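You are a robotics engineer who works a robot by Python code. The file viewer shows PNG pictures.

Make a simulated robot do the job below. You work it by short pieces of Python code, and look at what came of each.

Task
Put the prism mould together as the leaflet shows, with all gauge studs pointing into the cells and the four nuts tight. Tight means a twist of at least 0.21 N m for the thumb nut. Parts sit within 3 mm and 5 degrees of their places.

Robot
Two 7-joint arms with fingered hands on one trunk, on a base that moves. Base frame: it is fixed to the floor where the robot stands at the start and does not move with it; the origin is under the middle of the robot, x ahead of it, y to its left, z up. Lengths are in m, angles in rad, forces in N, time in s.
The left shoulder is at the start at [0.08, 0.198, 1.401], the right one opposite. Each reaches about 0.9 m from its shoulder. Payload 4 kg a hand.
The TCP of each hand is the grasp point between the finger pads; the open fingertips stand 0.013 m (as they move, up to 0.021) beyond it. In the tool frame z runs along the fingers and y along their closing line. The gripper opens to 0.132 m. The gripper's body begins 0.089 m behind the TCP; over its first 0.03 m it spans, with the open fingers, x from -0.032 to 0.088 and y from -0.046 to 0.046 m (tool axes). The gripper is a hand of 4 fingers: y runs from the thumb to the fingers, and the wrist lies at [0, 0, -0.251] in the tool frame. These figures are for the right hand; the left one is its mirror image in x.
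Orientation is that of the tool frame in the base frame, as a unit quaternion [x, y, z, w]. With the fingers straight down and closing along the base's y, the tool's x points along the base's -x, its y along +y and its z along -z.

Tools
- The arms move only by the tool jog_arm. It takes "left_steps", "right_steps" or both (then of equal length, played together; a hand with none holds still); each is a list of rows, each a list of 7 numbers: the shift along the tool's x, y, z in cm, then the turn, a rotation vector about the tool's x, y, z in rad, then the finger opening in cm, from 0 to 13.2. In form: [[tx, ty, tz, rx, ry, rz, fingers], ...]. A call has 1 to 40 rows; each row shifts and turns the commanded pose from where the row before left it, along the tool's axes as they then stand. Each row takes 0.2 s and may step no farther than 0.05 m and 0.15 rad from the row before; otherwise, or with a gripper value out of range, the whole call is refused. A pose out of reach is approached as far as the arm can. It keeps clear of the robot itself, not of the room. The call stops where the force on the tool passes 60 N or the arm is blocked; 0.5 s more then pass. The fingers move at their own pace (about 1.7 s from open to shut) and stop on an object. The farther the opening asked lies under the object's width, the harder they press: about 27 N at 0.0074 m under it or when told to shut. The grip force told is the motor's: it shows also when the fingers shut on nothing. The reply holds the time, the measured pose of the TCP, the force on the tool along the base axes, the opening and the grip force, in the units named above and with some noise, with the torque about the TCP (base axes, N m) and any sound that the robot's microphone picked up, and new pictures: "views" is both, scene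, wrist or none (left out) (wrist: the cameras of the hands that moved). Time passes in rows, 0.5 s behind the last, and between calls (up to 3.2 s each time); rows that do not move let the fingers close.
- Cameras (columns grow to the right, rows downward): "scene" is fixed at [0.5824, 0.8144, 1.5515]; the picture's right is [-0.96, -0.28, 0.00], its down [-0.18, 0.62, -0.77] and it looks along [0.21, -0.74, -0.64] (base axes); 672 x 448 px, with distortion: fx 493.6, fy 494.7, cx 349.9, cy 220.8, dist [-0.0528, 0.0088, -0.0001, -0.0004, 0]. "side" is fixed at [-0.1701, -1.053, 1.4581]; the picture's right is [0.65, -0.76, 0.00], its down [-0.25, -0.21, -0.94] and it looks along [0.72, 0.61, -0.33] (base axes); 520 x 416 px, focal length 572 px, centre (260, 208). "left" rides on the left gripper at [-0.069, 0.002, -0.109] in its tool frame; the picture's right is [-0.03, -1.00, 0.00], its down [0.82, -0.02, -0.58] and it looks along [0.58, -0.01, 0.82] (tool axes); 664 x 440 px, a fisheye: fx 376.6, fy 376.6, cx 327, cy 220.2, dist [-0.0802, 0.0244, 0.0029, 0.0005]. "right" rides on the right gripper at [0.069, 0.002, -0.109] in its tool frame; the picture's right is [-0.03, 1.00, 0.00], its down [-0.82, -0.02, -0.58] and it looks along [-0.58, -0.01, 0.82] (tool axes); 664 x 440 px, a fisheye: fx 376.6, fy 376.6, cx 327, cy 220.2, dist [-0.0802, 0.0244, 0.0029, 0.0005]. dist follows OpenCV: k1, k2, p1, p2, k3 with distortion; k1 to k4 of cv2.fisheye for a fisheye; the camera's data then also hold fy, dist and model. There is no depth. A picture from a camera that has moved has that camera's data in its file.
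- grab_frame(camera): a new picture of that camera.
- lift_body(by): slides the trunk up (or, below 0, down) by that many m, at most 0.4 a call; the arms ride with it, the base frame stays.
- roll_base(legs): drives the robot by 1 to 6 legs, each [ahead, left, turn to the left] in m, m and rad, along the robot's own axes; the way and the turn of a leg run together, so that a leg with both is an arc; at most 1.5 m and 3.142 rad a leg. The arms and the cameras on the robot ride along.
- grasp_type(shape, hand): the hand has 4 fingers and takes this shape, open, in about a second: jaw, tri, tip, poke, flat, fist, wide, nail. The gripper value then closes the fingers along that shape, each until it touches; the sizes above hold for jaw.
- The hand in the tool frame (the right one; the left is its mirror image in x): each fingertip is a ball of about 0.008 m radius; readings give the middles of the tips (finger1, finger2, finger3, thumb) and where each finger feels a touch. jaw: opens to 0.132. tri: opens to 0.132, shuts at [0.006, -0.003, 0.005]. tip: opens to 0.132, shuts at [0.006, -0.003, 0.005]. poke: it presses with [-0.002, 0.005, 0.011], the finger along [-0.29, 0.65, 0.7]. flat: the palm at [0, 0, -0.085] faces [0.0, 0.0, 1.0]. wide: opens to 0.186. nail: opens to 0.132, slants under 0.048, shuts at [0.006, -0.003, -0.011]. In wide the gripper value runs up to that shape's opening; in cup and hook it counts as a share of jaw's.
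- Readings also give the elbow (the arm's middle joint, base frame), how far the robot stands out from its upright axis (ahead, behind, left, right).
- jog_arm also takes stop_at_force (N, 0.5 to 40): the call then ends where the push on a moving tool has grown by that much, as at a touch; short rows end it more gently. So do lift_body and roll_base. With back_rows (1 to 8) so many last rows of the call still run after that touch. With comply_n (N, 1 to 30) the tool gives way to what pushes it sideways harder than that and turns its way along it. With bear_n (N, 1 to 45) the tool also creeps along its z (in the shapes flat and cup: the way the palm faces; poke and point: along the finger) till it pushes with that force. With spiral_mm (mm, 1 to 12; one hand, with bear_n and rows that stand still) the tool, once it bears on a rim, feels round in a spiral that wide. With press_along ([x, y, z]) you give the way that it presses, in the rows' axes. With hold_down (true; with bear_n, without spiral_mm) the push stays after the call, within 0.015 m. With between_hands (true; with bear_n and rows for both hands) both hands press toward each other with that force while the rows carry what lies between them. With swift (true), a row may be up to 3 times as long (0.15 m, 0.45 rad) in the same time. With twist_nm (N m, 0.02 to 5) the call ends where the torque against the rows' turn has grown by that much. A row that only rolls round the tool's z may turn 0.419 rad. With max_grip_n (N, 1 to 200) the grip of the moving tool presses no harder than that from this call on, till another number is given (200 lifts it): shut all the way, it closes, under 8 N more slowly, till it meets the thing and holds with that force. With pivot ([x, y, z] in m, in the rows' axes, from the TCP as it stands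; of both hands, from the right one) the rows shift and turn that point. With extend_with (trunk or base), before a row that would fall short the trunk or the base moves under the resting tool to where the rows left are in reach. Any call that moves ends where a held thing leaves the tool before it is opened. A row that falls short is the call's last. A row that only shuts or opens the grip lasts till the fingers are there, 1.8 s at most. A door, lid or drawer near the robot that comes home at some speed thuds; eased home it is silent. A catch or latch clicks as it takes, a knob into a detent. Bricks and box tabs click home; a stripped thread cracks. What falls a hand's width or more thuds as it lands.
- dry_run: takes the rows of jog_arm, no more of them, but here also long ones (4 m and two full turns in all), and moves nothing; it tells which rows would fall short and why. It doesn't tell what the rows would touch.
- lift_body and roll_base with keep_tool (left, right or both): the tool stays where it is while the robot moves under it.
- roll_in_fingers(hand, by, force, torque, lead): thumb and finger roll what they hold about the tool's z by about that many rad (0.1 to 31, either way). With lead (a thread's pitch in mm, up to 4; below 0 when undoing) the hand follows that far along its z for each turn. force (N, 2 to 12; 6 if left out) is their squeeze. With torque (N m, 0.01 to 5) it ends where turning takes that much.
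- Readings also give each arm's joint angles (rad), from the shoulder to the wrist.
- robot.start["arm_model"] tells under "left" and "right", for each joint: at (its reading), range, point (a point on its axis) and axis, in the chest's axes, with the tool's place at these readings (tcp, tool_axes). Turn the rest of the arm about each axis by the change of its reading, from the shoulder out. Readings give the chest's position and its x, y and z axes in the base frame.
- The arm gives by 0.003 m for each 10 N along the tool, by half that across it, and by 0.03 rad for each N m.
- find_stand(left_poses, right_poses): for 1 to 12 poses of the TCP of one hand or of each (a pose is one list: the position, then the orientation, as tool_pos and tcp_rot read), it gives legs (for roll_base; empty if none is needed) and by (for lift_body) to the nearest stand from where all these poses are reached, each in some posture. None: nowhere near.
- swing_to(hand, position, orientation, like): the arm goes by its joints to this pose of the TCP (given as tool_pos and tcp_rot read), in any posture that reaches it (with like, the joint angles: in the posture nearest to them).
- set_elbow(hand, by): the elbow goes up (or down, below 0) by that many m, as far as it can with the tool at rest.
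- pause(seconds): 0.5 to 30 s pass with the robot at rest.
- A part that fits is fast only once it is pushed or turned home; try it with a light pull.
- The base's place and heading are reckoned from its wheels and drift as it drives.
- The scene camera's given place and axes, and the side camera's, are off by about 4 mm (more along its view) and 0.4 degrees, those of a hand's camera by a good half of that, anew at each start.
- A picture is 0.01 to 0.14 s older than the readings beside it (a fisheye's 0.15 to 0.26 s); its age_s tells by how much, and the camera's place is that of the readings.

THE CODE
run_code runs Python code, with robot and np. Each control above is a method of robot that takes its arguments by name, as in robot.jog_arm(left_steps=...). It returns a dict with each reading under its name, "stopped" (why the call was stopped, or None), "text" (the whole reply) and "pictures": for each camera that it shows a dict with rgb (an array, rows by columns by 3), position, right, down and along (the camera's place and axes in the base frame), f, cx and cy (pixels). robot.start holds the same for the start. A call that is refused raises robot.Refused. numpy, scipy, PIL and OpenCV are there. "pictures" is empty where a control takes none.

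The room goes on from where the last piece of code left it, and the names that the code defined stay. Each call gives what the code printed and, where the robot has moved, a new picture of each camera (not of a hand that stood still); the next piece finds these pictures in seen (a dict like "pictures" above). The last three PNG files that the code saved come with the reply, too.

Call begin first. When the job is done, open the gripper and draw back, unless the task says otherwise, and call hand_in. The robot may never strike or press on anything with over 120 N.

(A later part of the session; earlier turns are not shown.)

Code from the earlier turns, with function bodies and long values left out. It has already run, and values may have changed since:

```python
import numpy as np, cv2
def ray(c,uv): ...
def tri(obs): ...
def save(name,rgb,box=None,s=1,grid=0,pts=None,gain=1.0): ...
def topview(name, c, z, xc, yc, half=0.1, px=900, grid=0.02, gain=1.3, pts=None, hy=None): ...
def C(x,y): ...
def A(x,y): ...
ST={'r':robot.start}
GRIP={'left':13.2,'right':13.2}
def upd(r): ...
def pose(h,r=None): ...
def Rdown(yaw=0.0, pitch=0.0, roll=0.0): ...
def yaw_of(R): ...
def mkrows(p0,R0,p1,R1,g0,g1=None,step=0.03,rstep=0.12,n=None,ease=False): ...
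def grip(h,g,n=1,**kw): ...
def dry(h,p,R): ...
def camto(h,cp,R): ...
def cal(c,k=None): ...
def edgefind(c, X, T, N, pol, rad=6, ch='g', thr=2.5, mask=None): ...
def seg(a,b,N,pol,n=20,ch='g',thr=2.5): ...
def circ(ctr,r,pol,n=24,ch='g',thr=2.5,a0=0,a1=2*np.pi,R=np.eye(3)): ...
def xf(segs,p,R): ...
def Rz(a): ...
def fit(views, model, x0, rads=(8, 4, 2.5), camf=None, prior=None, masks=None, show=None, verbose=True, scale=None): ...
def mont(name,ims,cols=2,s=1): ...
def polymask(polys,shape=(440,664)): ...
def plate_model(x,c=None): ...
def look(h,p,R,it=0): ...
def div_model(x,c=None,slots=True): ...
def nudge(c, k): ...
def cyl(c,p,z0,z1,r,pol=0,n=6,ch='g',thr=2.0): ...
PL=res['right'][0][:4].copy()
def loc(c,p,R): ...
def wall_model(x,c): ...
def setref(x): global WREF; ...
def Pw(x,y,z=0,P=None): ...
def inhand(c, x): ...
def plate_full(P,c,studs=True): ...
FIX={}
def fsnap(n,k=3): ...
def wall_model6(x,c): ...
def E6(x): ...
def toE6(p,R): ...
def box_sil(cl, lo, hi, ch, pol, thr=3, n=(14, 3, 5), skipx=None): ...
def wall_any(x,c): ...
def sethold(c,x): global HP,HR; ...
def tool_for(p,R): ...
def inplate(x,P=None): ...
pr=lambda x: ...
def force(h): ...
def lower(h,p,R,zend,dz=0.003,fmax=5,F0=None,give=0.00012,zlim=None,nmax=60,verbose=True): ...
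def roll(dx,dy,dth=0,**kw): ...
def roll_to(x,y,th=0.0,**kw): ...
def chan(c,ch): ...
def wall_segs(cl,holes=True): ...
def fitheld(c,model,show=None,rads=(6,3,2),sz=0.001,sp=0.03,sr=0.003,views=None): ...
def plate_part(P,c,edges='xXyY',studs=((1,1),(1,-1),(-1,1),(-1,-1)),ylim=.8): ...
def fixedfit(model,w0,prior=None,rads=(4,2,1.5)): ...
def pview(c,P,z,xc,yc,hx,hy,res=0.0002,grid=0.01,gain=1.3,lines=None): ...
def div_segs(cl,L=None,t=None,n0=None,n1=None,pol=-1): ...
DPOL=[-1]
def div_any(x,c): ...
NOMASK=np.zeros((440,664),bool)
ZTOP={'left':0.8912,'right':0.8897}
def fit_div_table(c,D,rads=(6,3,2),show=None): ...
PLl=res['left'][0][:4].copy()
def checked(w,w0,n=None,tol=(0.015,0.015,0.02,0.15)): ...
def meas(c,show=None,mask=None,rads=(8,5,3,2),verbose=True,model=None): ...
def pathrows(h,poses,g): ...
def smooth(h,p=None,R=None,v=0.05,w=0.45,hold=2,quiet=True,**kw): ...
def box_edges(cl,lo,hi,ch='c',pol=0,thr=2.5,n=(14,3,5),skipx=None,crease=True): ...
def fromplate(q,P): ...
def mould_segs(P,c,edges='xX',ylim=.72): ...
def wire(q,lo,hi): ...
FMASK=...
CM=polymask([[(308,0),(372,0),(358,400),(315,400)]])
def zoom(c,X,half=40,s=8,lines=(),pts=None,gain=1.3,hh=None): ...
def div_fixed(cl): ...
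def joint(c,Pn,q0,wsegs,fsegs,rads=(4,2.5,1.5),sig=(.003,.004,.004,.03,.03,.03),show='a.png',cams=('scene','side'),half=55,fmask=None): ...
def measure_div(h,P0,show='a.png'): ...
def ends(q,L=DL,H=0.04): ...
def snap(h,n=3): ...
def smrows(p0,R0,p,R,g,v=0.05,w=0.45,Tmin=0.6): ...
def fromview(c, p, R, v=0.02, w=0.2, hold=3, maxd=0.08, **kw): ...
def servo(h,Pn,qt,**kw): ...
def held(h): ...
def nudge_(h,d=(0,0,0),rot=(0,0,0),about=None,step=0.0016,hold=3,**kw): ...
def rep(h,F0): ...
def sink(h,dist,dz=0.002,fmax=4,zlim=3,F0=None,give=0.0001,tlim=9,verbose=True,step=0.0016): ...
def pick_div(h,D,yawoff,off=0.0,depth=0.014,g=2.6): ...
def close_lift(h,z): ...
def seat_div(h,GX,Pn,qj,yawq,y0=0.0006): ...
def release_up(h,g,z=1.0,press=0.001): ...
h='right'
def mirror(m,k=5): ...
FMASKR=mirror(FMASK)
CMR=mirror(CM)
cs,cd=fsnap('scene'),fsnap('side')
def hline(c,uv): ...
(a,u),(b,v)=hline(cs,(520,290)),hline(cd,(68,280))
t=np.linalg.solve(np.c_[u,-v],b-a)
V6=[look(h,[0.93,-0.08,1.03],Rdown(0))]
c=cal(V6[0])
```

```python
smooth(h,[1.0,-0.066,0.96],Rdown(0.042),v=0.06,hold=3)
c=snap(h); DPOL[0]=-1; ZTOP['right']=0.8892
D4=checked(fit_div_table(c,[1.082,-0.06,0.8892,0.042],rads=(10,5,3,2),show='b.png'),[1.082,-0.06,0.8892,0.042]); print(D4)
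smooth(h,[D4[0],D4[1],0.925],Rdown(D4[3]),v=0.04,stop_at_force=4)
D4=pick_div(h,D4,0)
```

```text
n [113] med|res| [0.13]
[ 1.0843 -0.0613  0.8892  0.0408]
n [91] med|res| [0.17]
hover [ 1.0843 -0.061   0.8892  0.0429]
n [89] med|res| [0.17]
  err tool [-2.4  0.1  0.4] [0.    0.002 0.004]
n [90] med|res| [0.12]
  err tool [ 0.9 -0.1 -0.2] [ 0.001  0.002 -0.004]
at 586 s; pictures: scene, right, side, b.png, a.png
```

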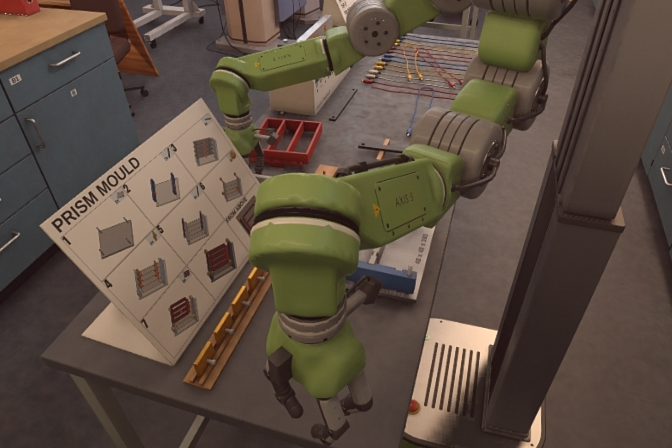

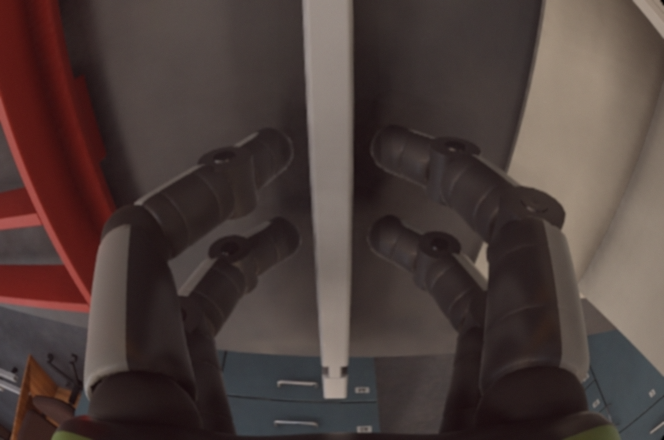

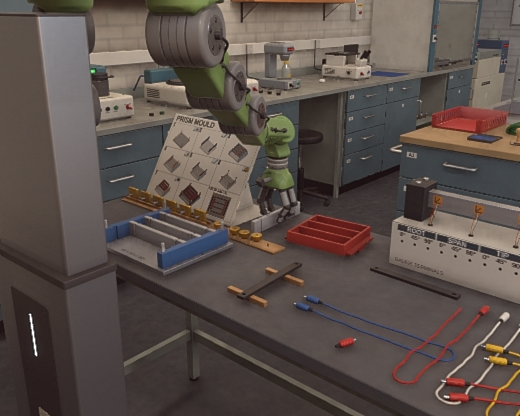

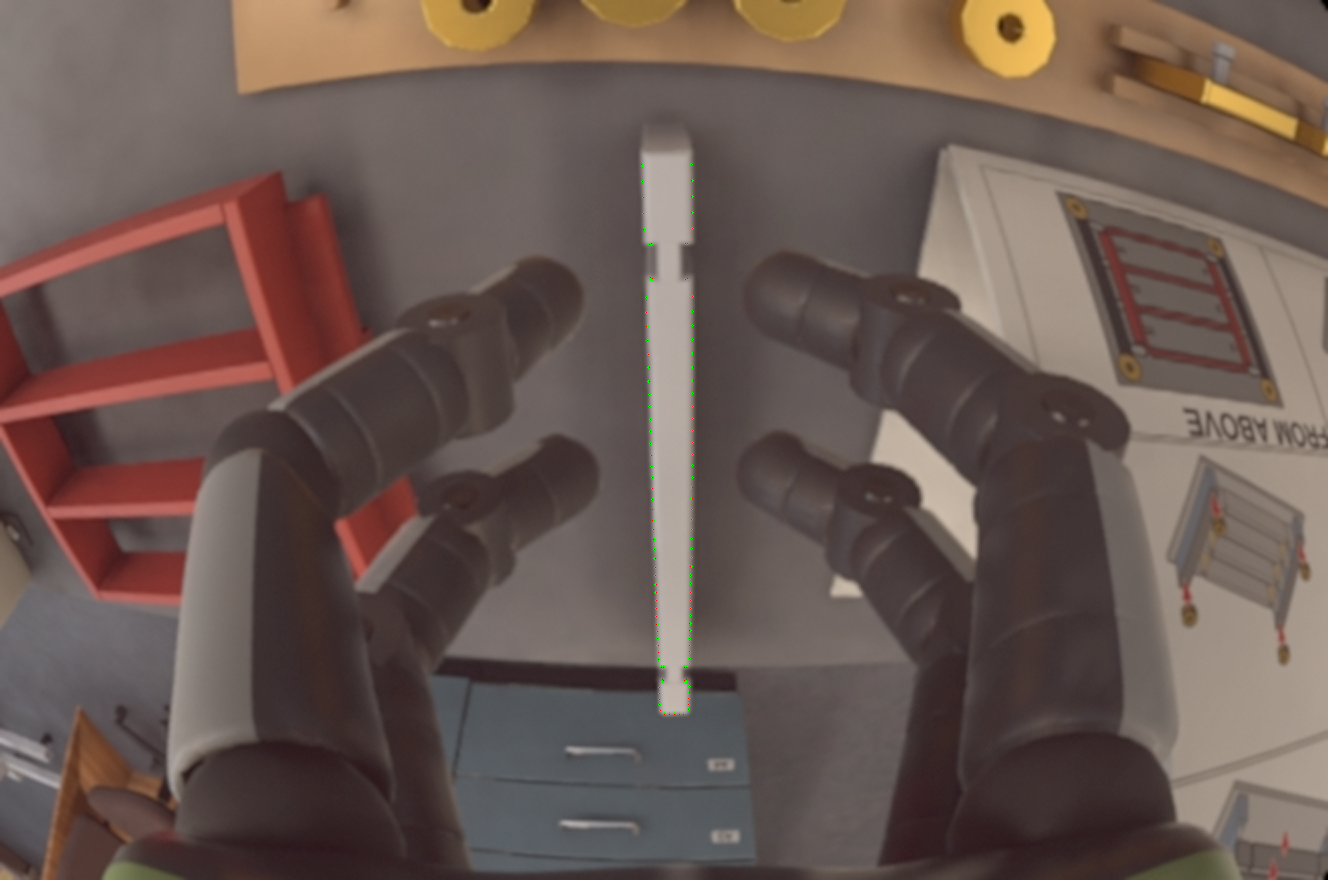

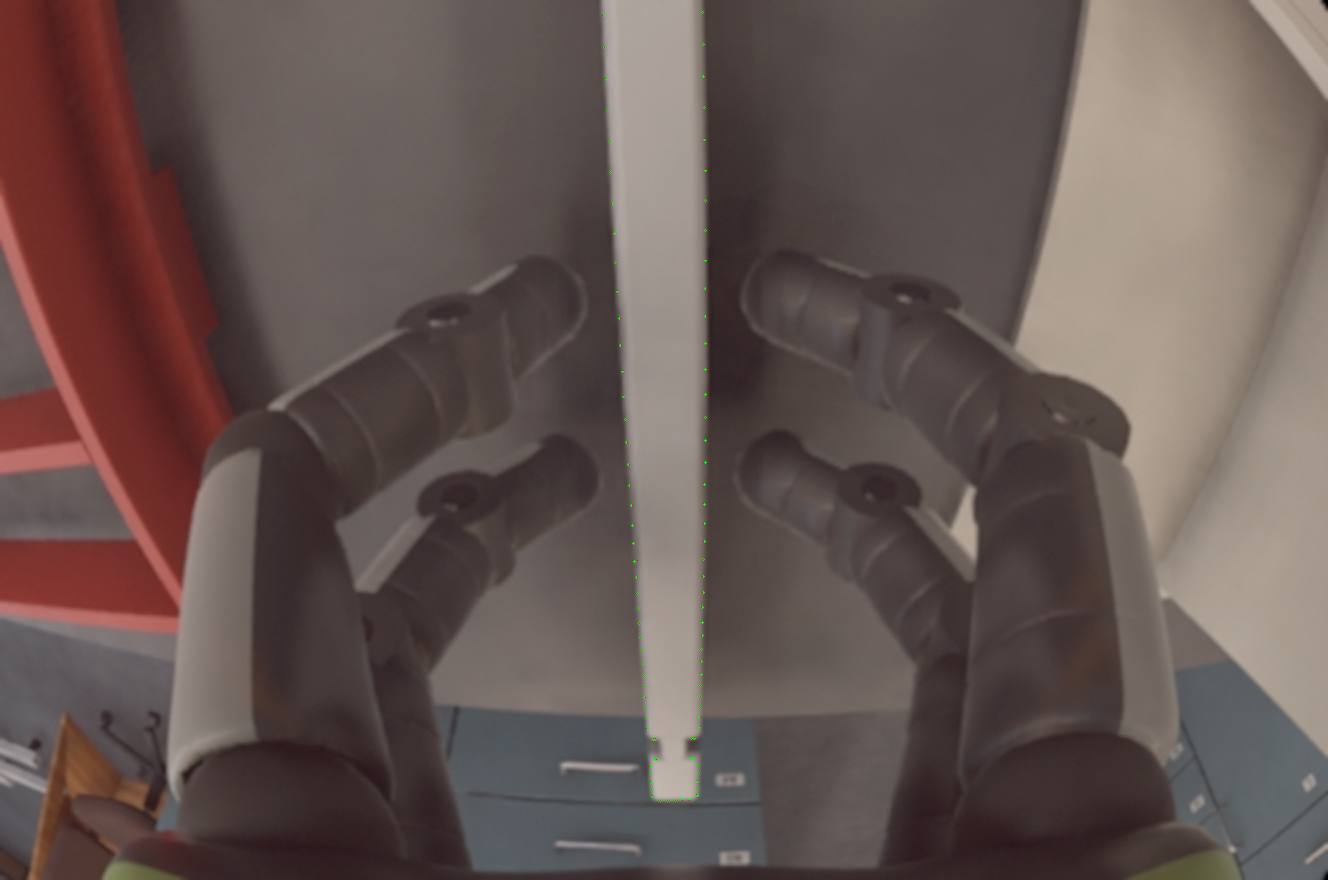

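```python
close_lift(h,0.975)
smooth(h,[0.96,-0.12,0.975],Rdown(0.04),v=0.06)
roll_to(0.30,-0.15,stop_at_force=25)
c=snap(h); save('b.png',c['rgb'])
GX=-0.0779
p,R=tool_for(Pw(GX,0,0.04+0.04+0.008,PL),Rz(PL[3]+np.pi/2)); print(p,yaw_of(R))
assert np.linalg.norm(p[:2]-[0.668,0.057])<0.01
p0,R0=pose(h)
r=robot.dry_run(right_steps=mkrows(p0,R0,np.r_[p[:2],0.975],R,0,step=0.1,rstep=0.3)+[[0,0,8,0,0,0,0]]); print(r['text'])
assert 'every row' in r['text']
smooth(h,[p[0],p[1],0.975],R,v=0.06)
smooth(h,p+[0,0,0.003],R,v=0.03)
Pn,qj=measure_div(h,PL); print(ends(qj))
```

```text
right t 588.9 pos [ 1.0849 -0.0605  0.8741] yaw 2.6 z [ 0.002  0.    -1.   ] F [0.2, -1.6, -1.4] T [0.03, 0.02, 0.02] gap 0.0081 grip 27.1 stop None
    right_touch: [[0.0183, 0.0057, 0.0046], [-0.0178, 0.0066, 0.004], [-0.0176, -0.0064, 0.0051], [0.0195, -0.006, 0.0044]]
    right joints allow a turn about the tool's z of: [1.571, -4.538]
F [ 0.07 -0.23 -7.7 ] [0.0, -0.02, -0.02]
base [0.3011, -0.1462, -0.001] None
[0.6682 0.0582 0.9361] 1.554232506727072
every row is in reach
right fingertips at the last pose, as now bent (base frame): [[0.656, 0.04, 0.89], [0.657, 0.076, 0.891], [0.679, 0.076, 0.89], [0.678, 0.04, 0.89]]
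n [37] med|res| [0.1]
  Pn [ 0.747   0.0538  0.8621 -0.0151]
n [71, 63, 63] med|res| [0.41, 0.25, 0.38]
  joint q [-79.3   2.6  90.4] [1.579 0.    0.01 ]
  in hand [  0.8  -0.3 -15.3] [ 3.137 -0.001 -3.133]
[array([-80.6, 115.4,  50.3]), array([ -78.8, -110.2,   50.4])]
at 608 s; pictures: scene, right, left, side, b.png, a.png
```

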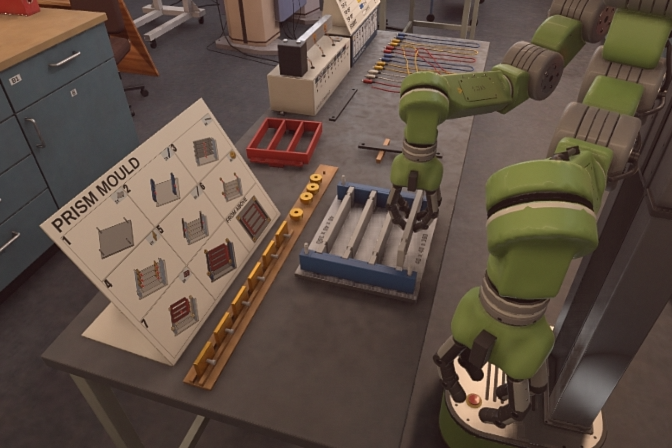

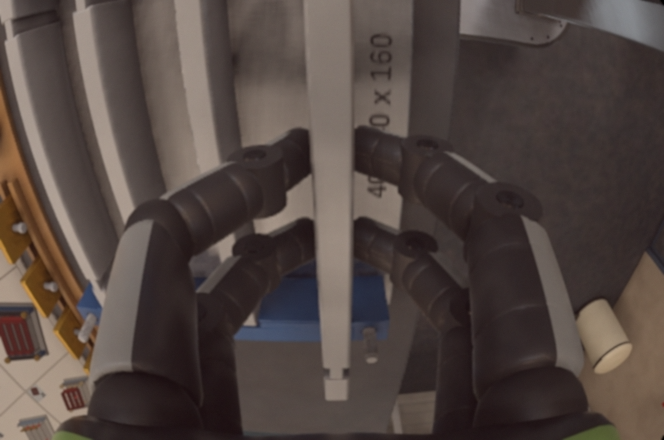

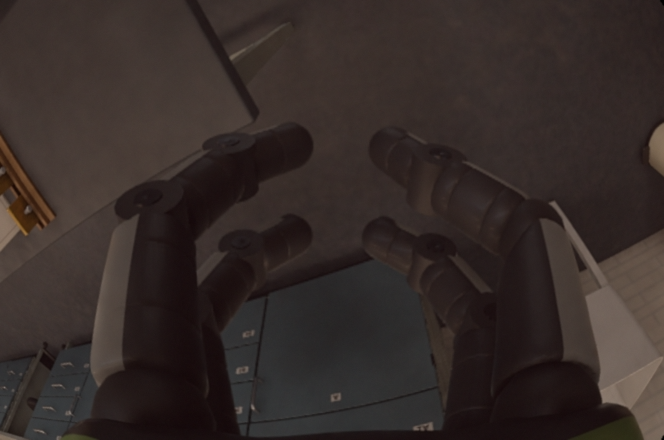

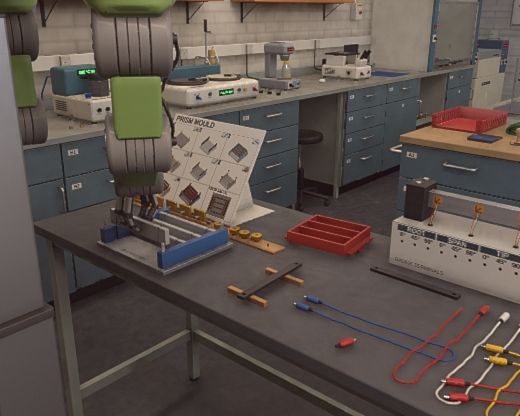

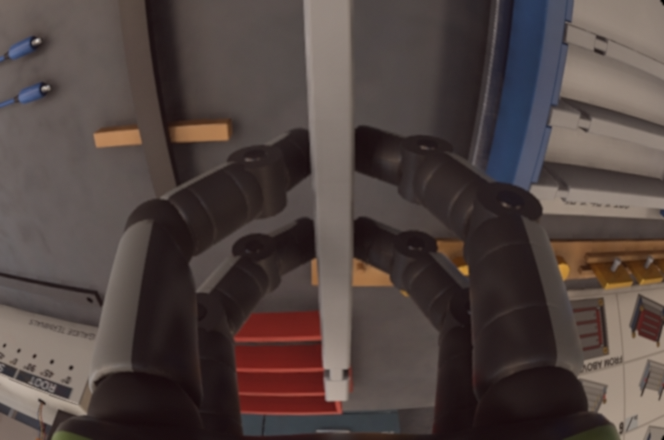

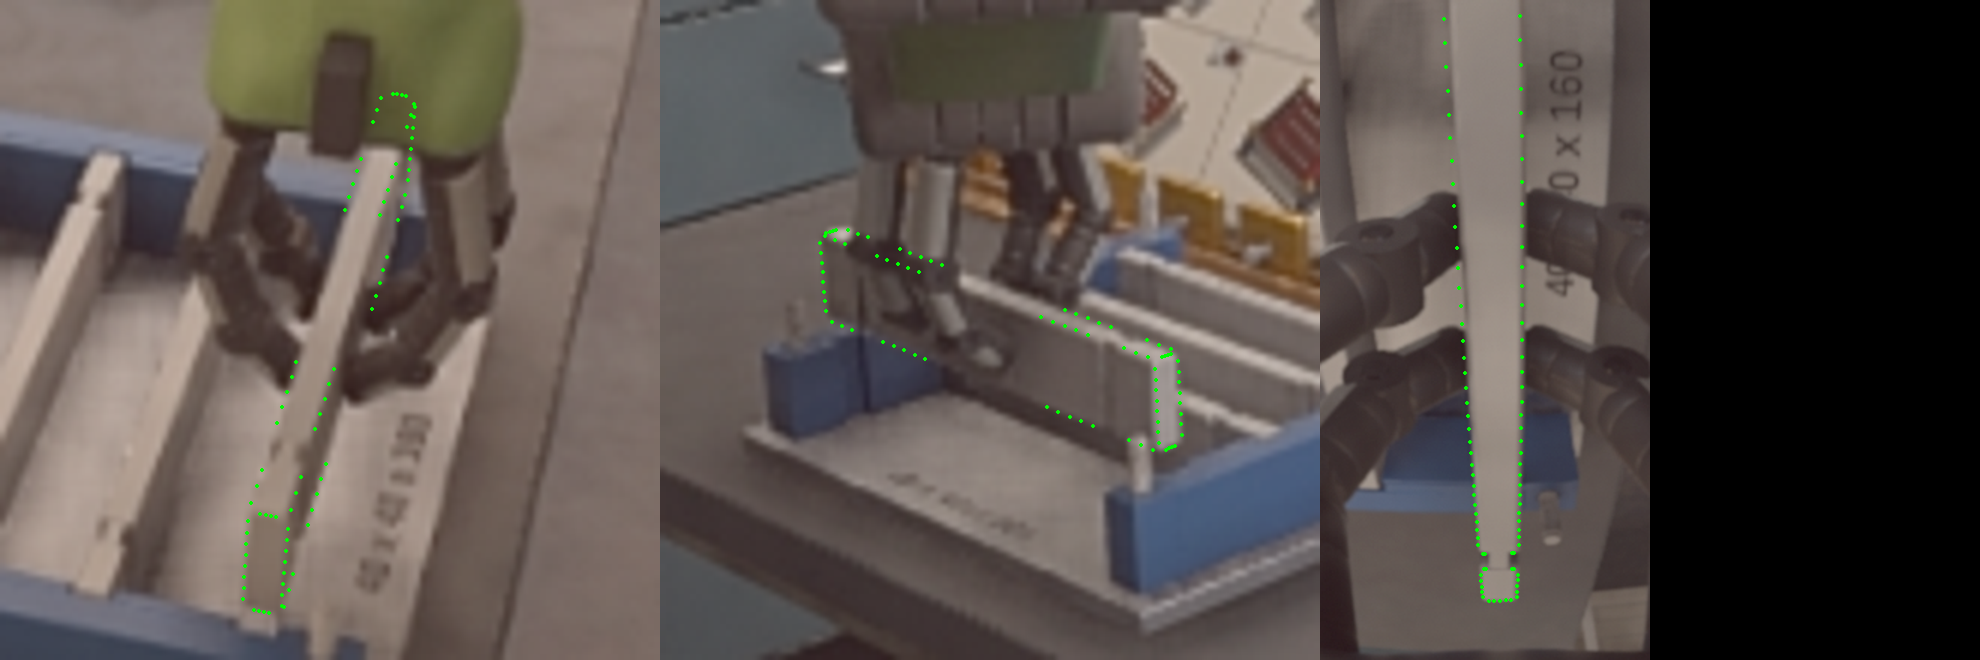

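```python
def prefit(c,model,rads=(8,5,3)):
    w0=toE6(*held(c['cam'])); setref(w0); R0=E6(w0)
    def f(x): return toE6(w0[:3]+R0.apply([0,x[0],0]),R0*Rz(x[1]))
    x=fit([c],lambda x,cc:model(f(x),cc),[0,0],rads=rads,prior=lambda x:x/[.003,.05],verbose=False)
    sethold(c,f(x)); print('  prefit',x)
def measure_div(h,P0,show='a.png'):
    upd(robot.pause(seconds=0.5)); c=snap(h)
    c['mask']=FMASK|CM if h=='left' else FMASKR|CMR
    Pn=fit([c],lambda x,c:mould_segs(x,c),P0,rads=(6,3,2),prior=lambda x:(x-P0)/[.003,.003,.0005,.005]*.3,show='b.png'); checked(Pn,P0,tol=(.008,.008,.004,.03)); print('  Pn',Pn)
    c['mask']=NOMASK; DPOL[0]=0; prefit(c,div_any)
    q0=inplate(toE6(*held(h)),Pn)
    return Pn,joint(c,Pn,q0,lambda cl:div_segs(cl,pol=0),div_fixed,show=show)
Pn,qj=measure_div(h,Pn); print(ends(qj))
Pn,qj,st,F0=seat_div(h,GX,Pn,qj,np.pi/2)
```

```text
n [36] med|res| [0.11]
  Pn [ 0.747   0.0538  0.862  -0.0153]
  prefit [0.     0.0002]
n [72, 65, 65] med|res| [0.28, 0.28, 0.24]
  joint q [-79.9   2.4  90.2] [ 1.572 -0.003  0.003]
  in hand [  1.    0.3 -15.1] [-3.14   0.002 -3.14 ]
[array([-80.1, 115.3,  50.5]), array([ -79.9, -110.3,   49.9])]
n [36] med|res| [0.08]
  Pn [ 0.7469  0.0561  0.8633 -0.0166]
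  prefit [-0.     -0.0005]
n [78, 61, 66] med|res| [0.33, 0.28, 0.22]
  joint q [-78.2   1.1  83.8] [ 1.571 -0.003  0.005]
  in hand [  0.5   0.3 -14.8] [-3.139  0.001 -3.137]
[array([-78.4, 114. ,  44.1]), array([ -78.4, -111.6,   43.4])]
n [35] med|res| [0.13]
  Pn [ 0.7475  0.0548  0.8628 -0.0173]
  prefit [ 0. -0.]
n [78, 63, 58] med|res| [0.34, 0.37, 0.21]
  joint q [-77.8   0.8  84.4] [ 1.562 -0.004 -0.   ]
  in hand [  0.7   0.3 -15. ] [-3.139  0.001 -3.135]
[array([-76.8, 113.8,  44.9]), array([ -78.7, -111.8,   44. ])]
n [36] med|res| [0.09]
  Pn [ 0.7472  0.0541  0.8626 -0.0167]
  prefit [-0.     -0.0044]
n [79, 60, 62] med|res| [0.25, 0.26, 0.21]
  joint q [-77.8  -0.1  85.1] [ 1.566  0.011 -0.004]
  in hand [  0.8   0.3 -15.1] [-3.135 -0.003 -3.138]
[array([-77.1, 112.3,  43.9]), array([ -78.1, -113.3,   46.3])]
   [0.6701 0.0551 0.9305] F [0.3 0.  0.1] T [0.01, 0.0, -0.03] 
   [0.6692 0.0558 0.9287] F [ 0.3 -0.1 -0.3] T [0.01, 0.03, 0.0] 
   [0.6685 0.0559 0.9264] F [ 0.1 -0.2 -0.5] T [0.0, 0.04, 0.03] 
   [0.669  0.0568 0.925 ] F [ 0.  -0.4 -0.2] T [0.01, 0.01, 0.01] 
   [0.6704 0.0565 0.9204] F [-0.6 -0.2 -0. ] T [-0.02, 0.03, 0.02] 
   [0.6697 0.0555 0.9213] F [-1.  -0.  -0.4] T [0.03, 0.02, 0.01] 
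end
   [0.6701 0.0554 0.9137] F [-1.2  0.7 -0.2] T [-0.01, 0.02, 0.01] 
   [0.6697 0.0557 0.9074] F [-0.5  0.1 -0.1] T [0.01, 0.02, 0.03] 
   [0.6696 0.0561 0.9014] F [-0.2  0.5 -0.4] T [0.02, -0.01, 0.05] 
   [0.6694 0.0566 0.8962] F [0.6 1.  0.1] T [0.04, 0.02, 0.06] 
   [0.6698 0.0537 0.8908] F [-0.6  1.8  0. ] T [-0.03, 0.01, 0.03] 
   [0.6696 0.0563 0.8879] F [-1.  -1.   8.4] T [0.06, 0.02, 0.02] stopped in row 5 (right hand):
stop
at 631 s; pictures: scene, right, side, b.png, a.png
```

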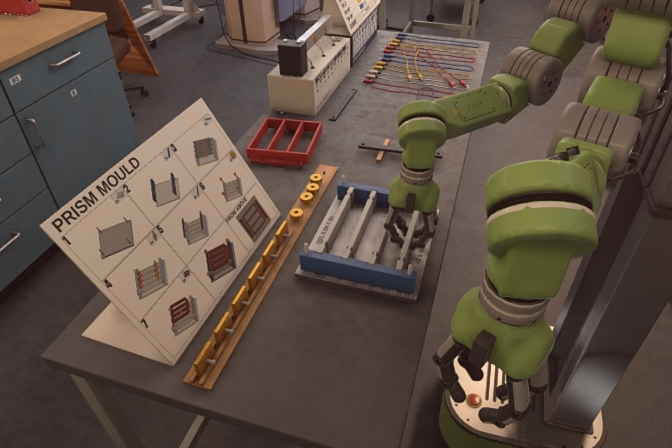

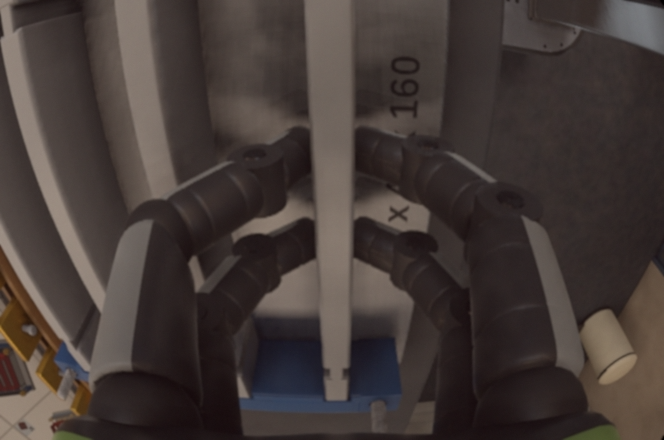

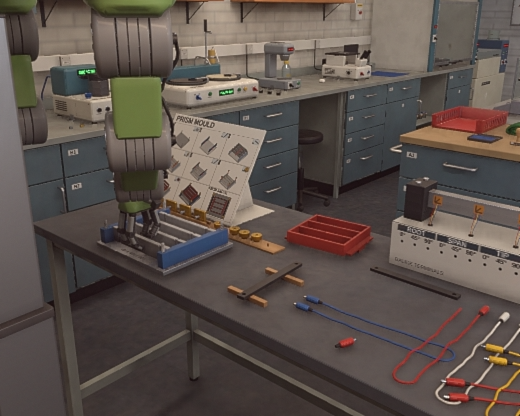

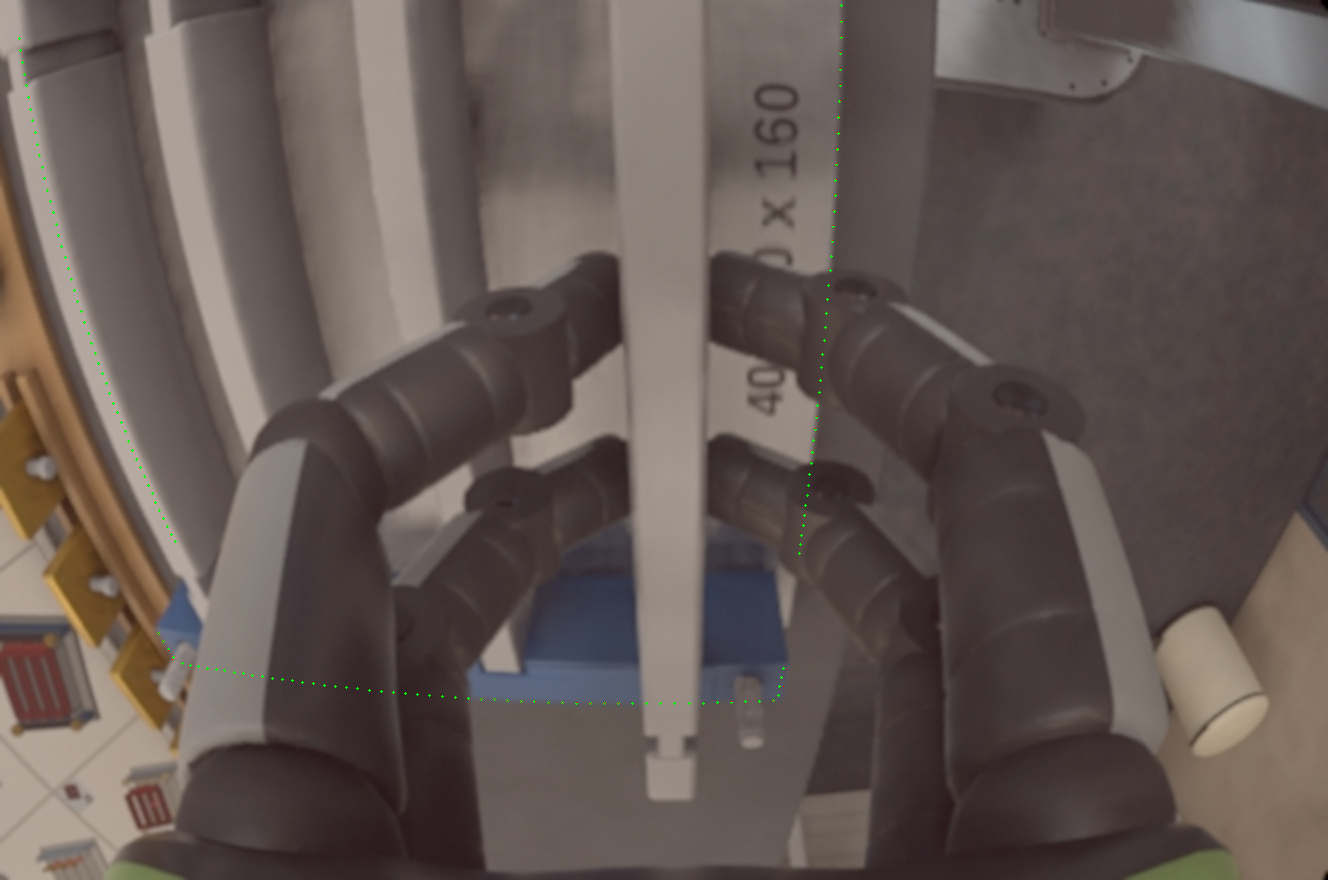

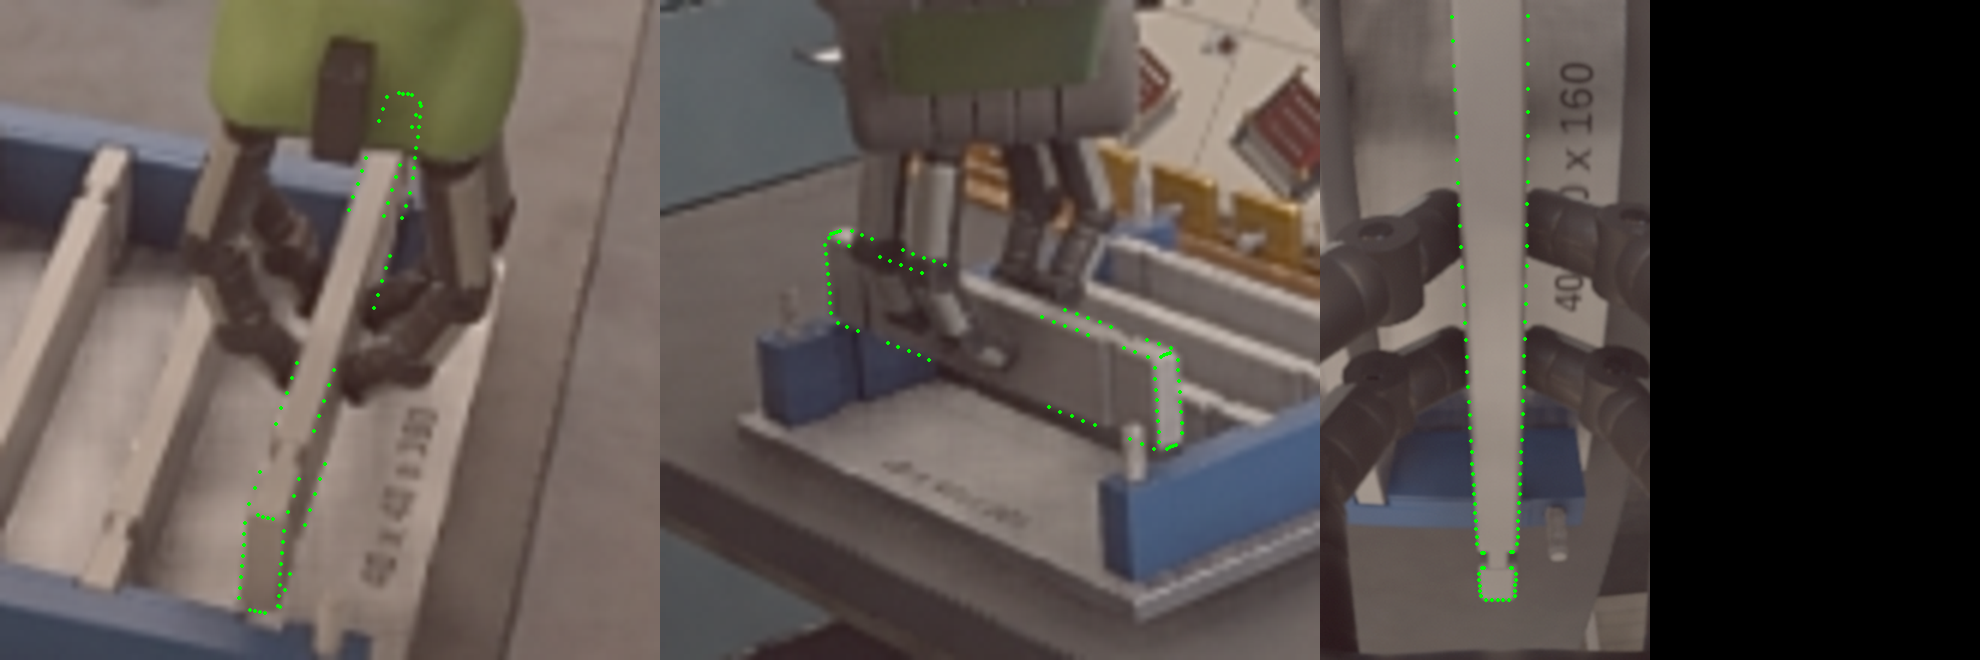

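```python
release_up(h,1.9,1.03,press=0)
smooth(h,[0.78,-0.30,1.05],Rdown(0),v=0.14,w=0.46)
smooth(h,[0.72,-0.62,1.05],Rdown(-0.5),v=0.14,w=0.46)
roll_to(0.31,0.06)
h='left'
grip(h,13.2,quiet=True)
smooth(h,[0.75,0.45,1.04],Rdown(-np.pi+0.4),v=0.14,w=0.46)
V7=[]
for p in [[0.745,0.14,0.97],[0.81,0.14,0.97],[0.81,-0.025,0.97],[0.745,-0.025,0.97]]:
    smooth(h,p,Rdown(-np.pi),v=0.12,w=0.46,hold=4); c=snap(h); V7.append(c)
    c['P']=fit([c],lambda x,c:mould_segs(x,c,'xX'+('Y' if c['position'][1]>0.05 else 'y')),PLl,rads=(8,4,2),prior=lambda x:(x-PLl)/[.003,.003,.0005,.005]*.3); print(c['P'])
mont('a.png',[pview(cal(c),c['P'],0.04,0,yc,0.1,0.035,res=0.00016) for c,yc in zip(V7,(.095,.095,-.095,-.095))],4)
```

```text
open F [ 0.04 -0.07 -0.28] 0.0183
base [0.3084, 0.0604, 0.003] None
n [135] med|res| [0.13]
[ 0.7451  0.0558  0.8648 -0.0146]
n [102] med|res| [0.12]
[ 0.7463  0.0549  0.8648 -0.015 ]
n [107] med|res| [0.13]
[ 0.7459  0.0553  0.867  -0.0119]
n [131] med|res| [0.18]
[ 0.7457  0.0545  0.8662 -0.0139]
at 663 s; pictures: scene, right, left, side, a.png
```

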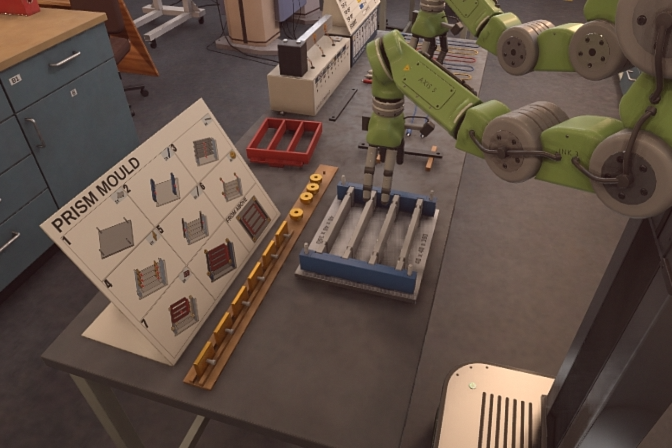

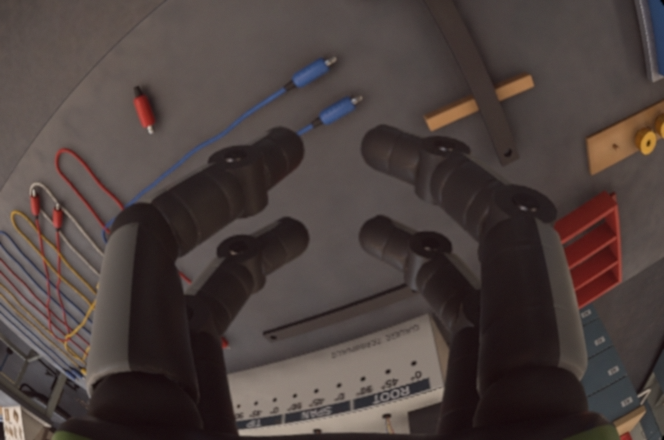

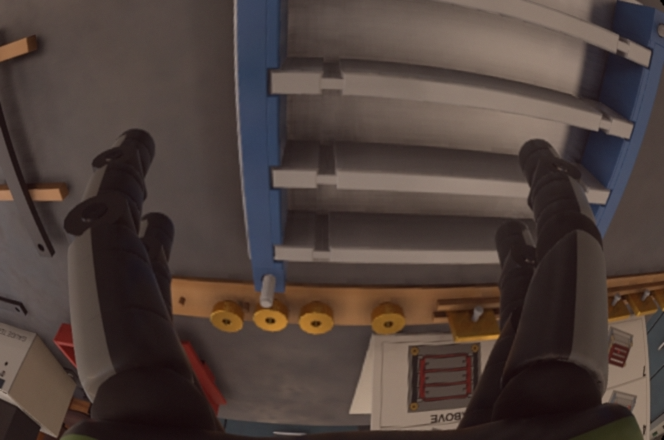

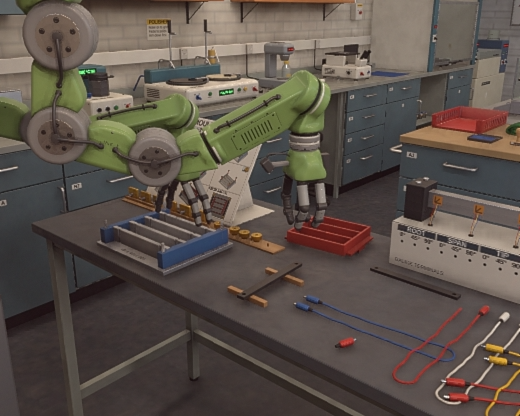

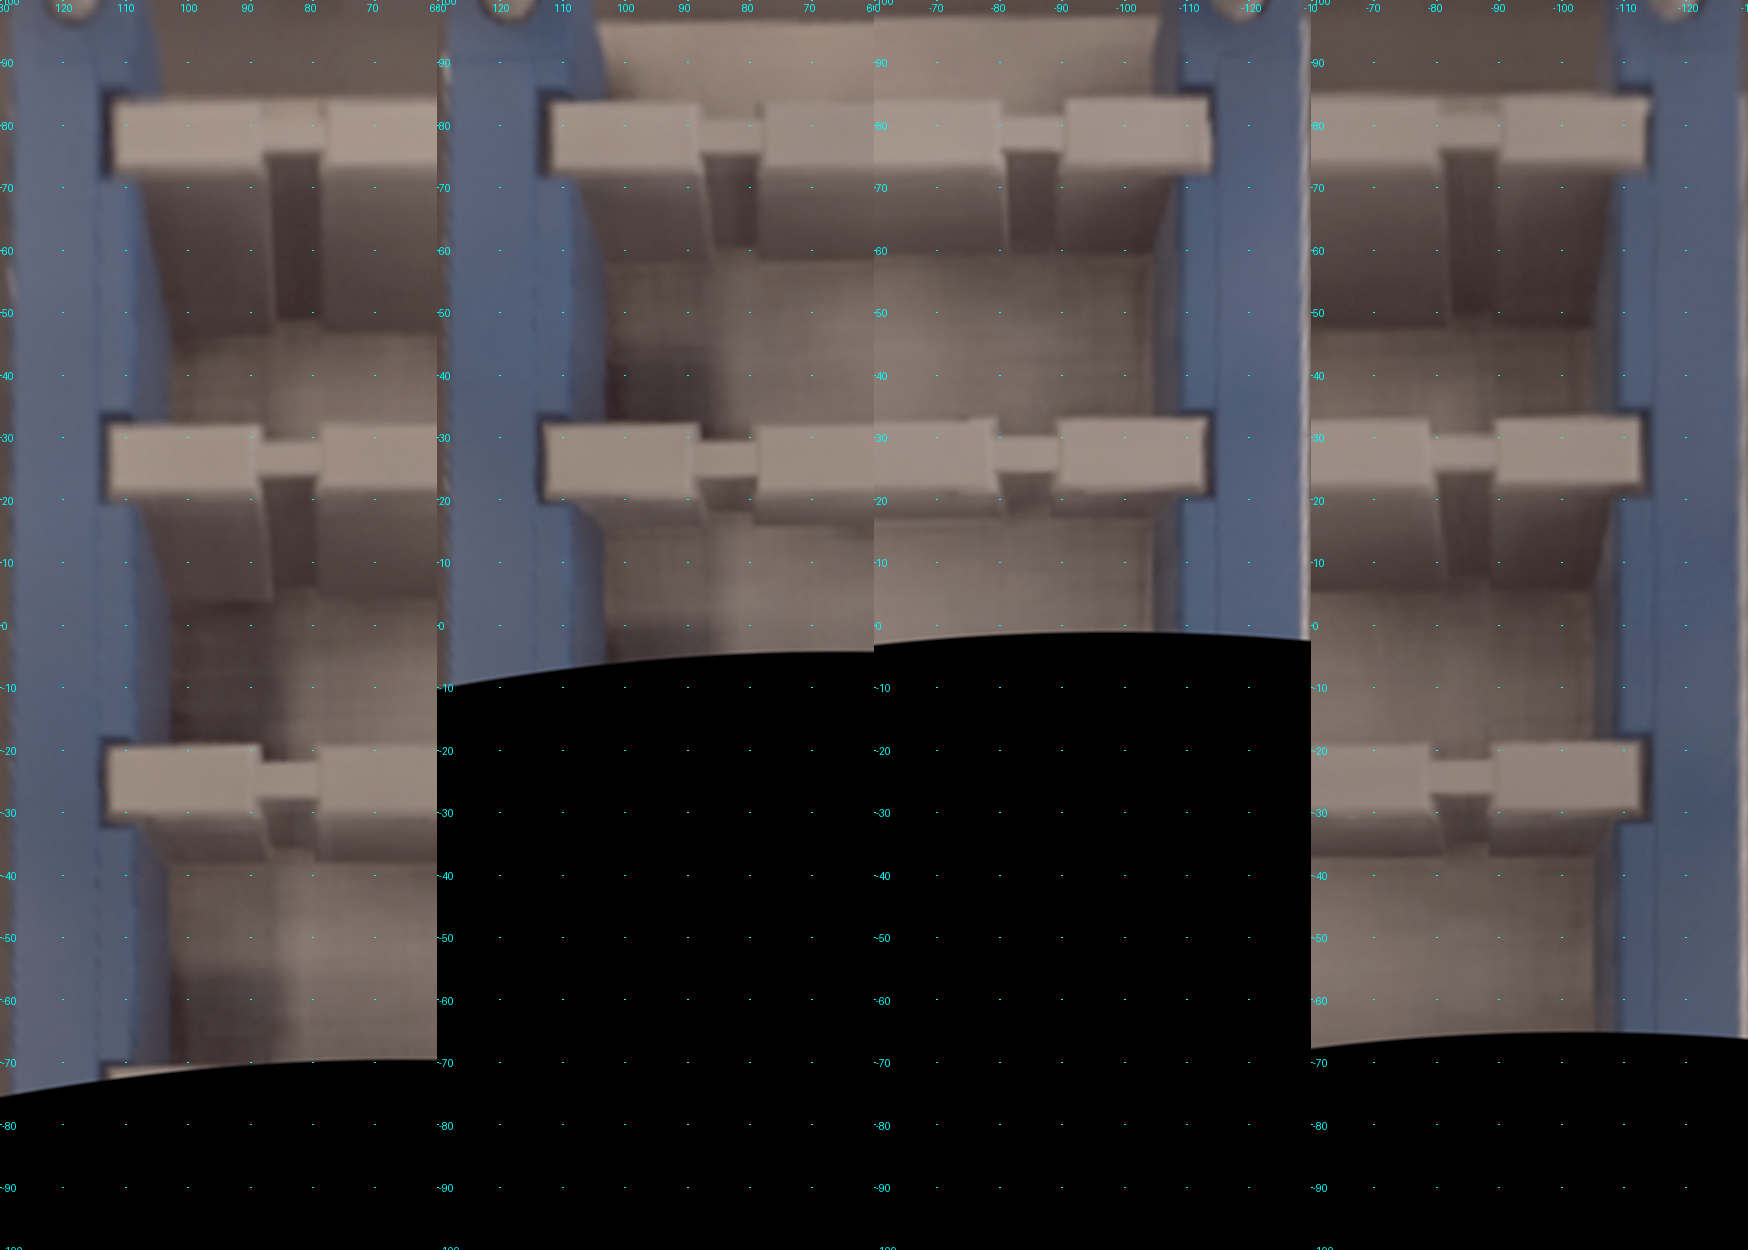

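```python
smooth(h,[0.76,0.26,1.0],Rdown(-np.pi),v=0.12)
ims=[]
for shp in('tip','tri','nail'):
    r=upd(robot.grasp_type(shape=shp,hand=h)); GRIP[h]=13.2
    for g in(3.0,0.8):
        grip(h,g,quiet=True); grip(h,g,n=4,quiet=True); print(shp,g,ST['r'][h+'_finger_gap'],ST['r'][h+'_fingertips'])
        c=snap(h,1); cs=fsnap('scene',1)
        ims.append(np.hstack([np.clip(255*(c['rgb']/255.)**.75,0,255).astype(np.uint8),np.array(zoom(cs,pose(h)[0]+[0,0,.04],55,4))]))
mont('a.png',ims,2,s=0.85)
```

```text
tip 3.0 0.0295 [[-0.0174, 0.0226, 0.0048], [0.0186, 0.0234, 0.0055], [0.0183, -0.0232, 0.0052], [-0.0195, -0.0223, 0.0062]]
tip 0.8 0.0084 [[-0.018, 0.0114, 0.0052], [0.0183, 0.0121, 0.0047], [0.0181, -0.0115, 0.0043], [-0.0188, -0.0126, 0.0054]]
tri 3.0 0.0306 [[-0.0179, 0.022, 0.0056], [0.0179, 0.0227, 0.0052], [0.018, -0.0231, 0.0058], [-0.0188, -0.0227, 0.0046]]
tri 0.8 0.0078 [[-0.0183, 0.0123, 0.0048], [0.0182, 0.0118, 0.005], [0.0182, -0.0117, 0.0046], [-0.0188, -0.0122, 0.0052]]
nail 3.0 0.0306 [[-0.0183, 0.0226, -0.0094], [0.0176, 0.023, -0.0112], [0.0182, -0.0227, -0.0109], [-0.019, -0.0224, -0.0103]]
nail 0.8 0.0083 [[-0.018, 0.0118, -0.0107], [0.018, 0.0118, -0.0113], [0.0178, -0.0117, -0.0104], [-0.0195, -0.0127, -0.0113]]
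at 686 s; pictures: scene, left, side, a.png
```

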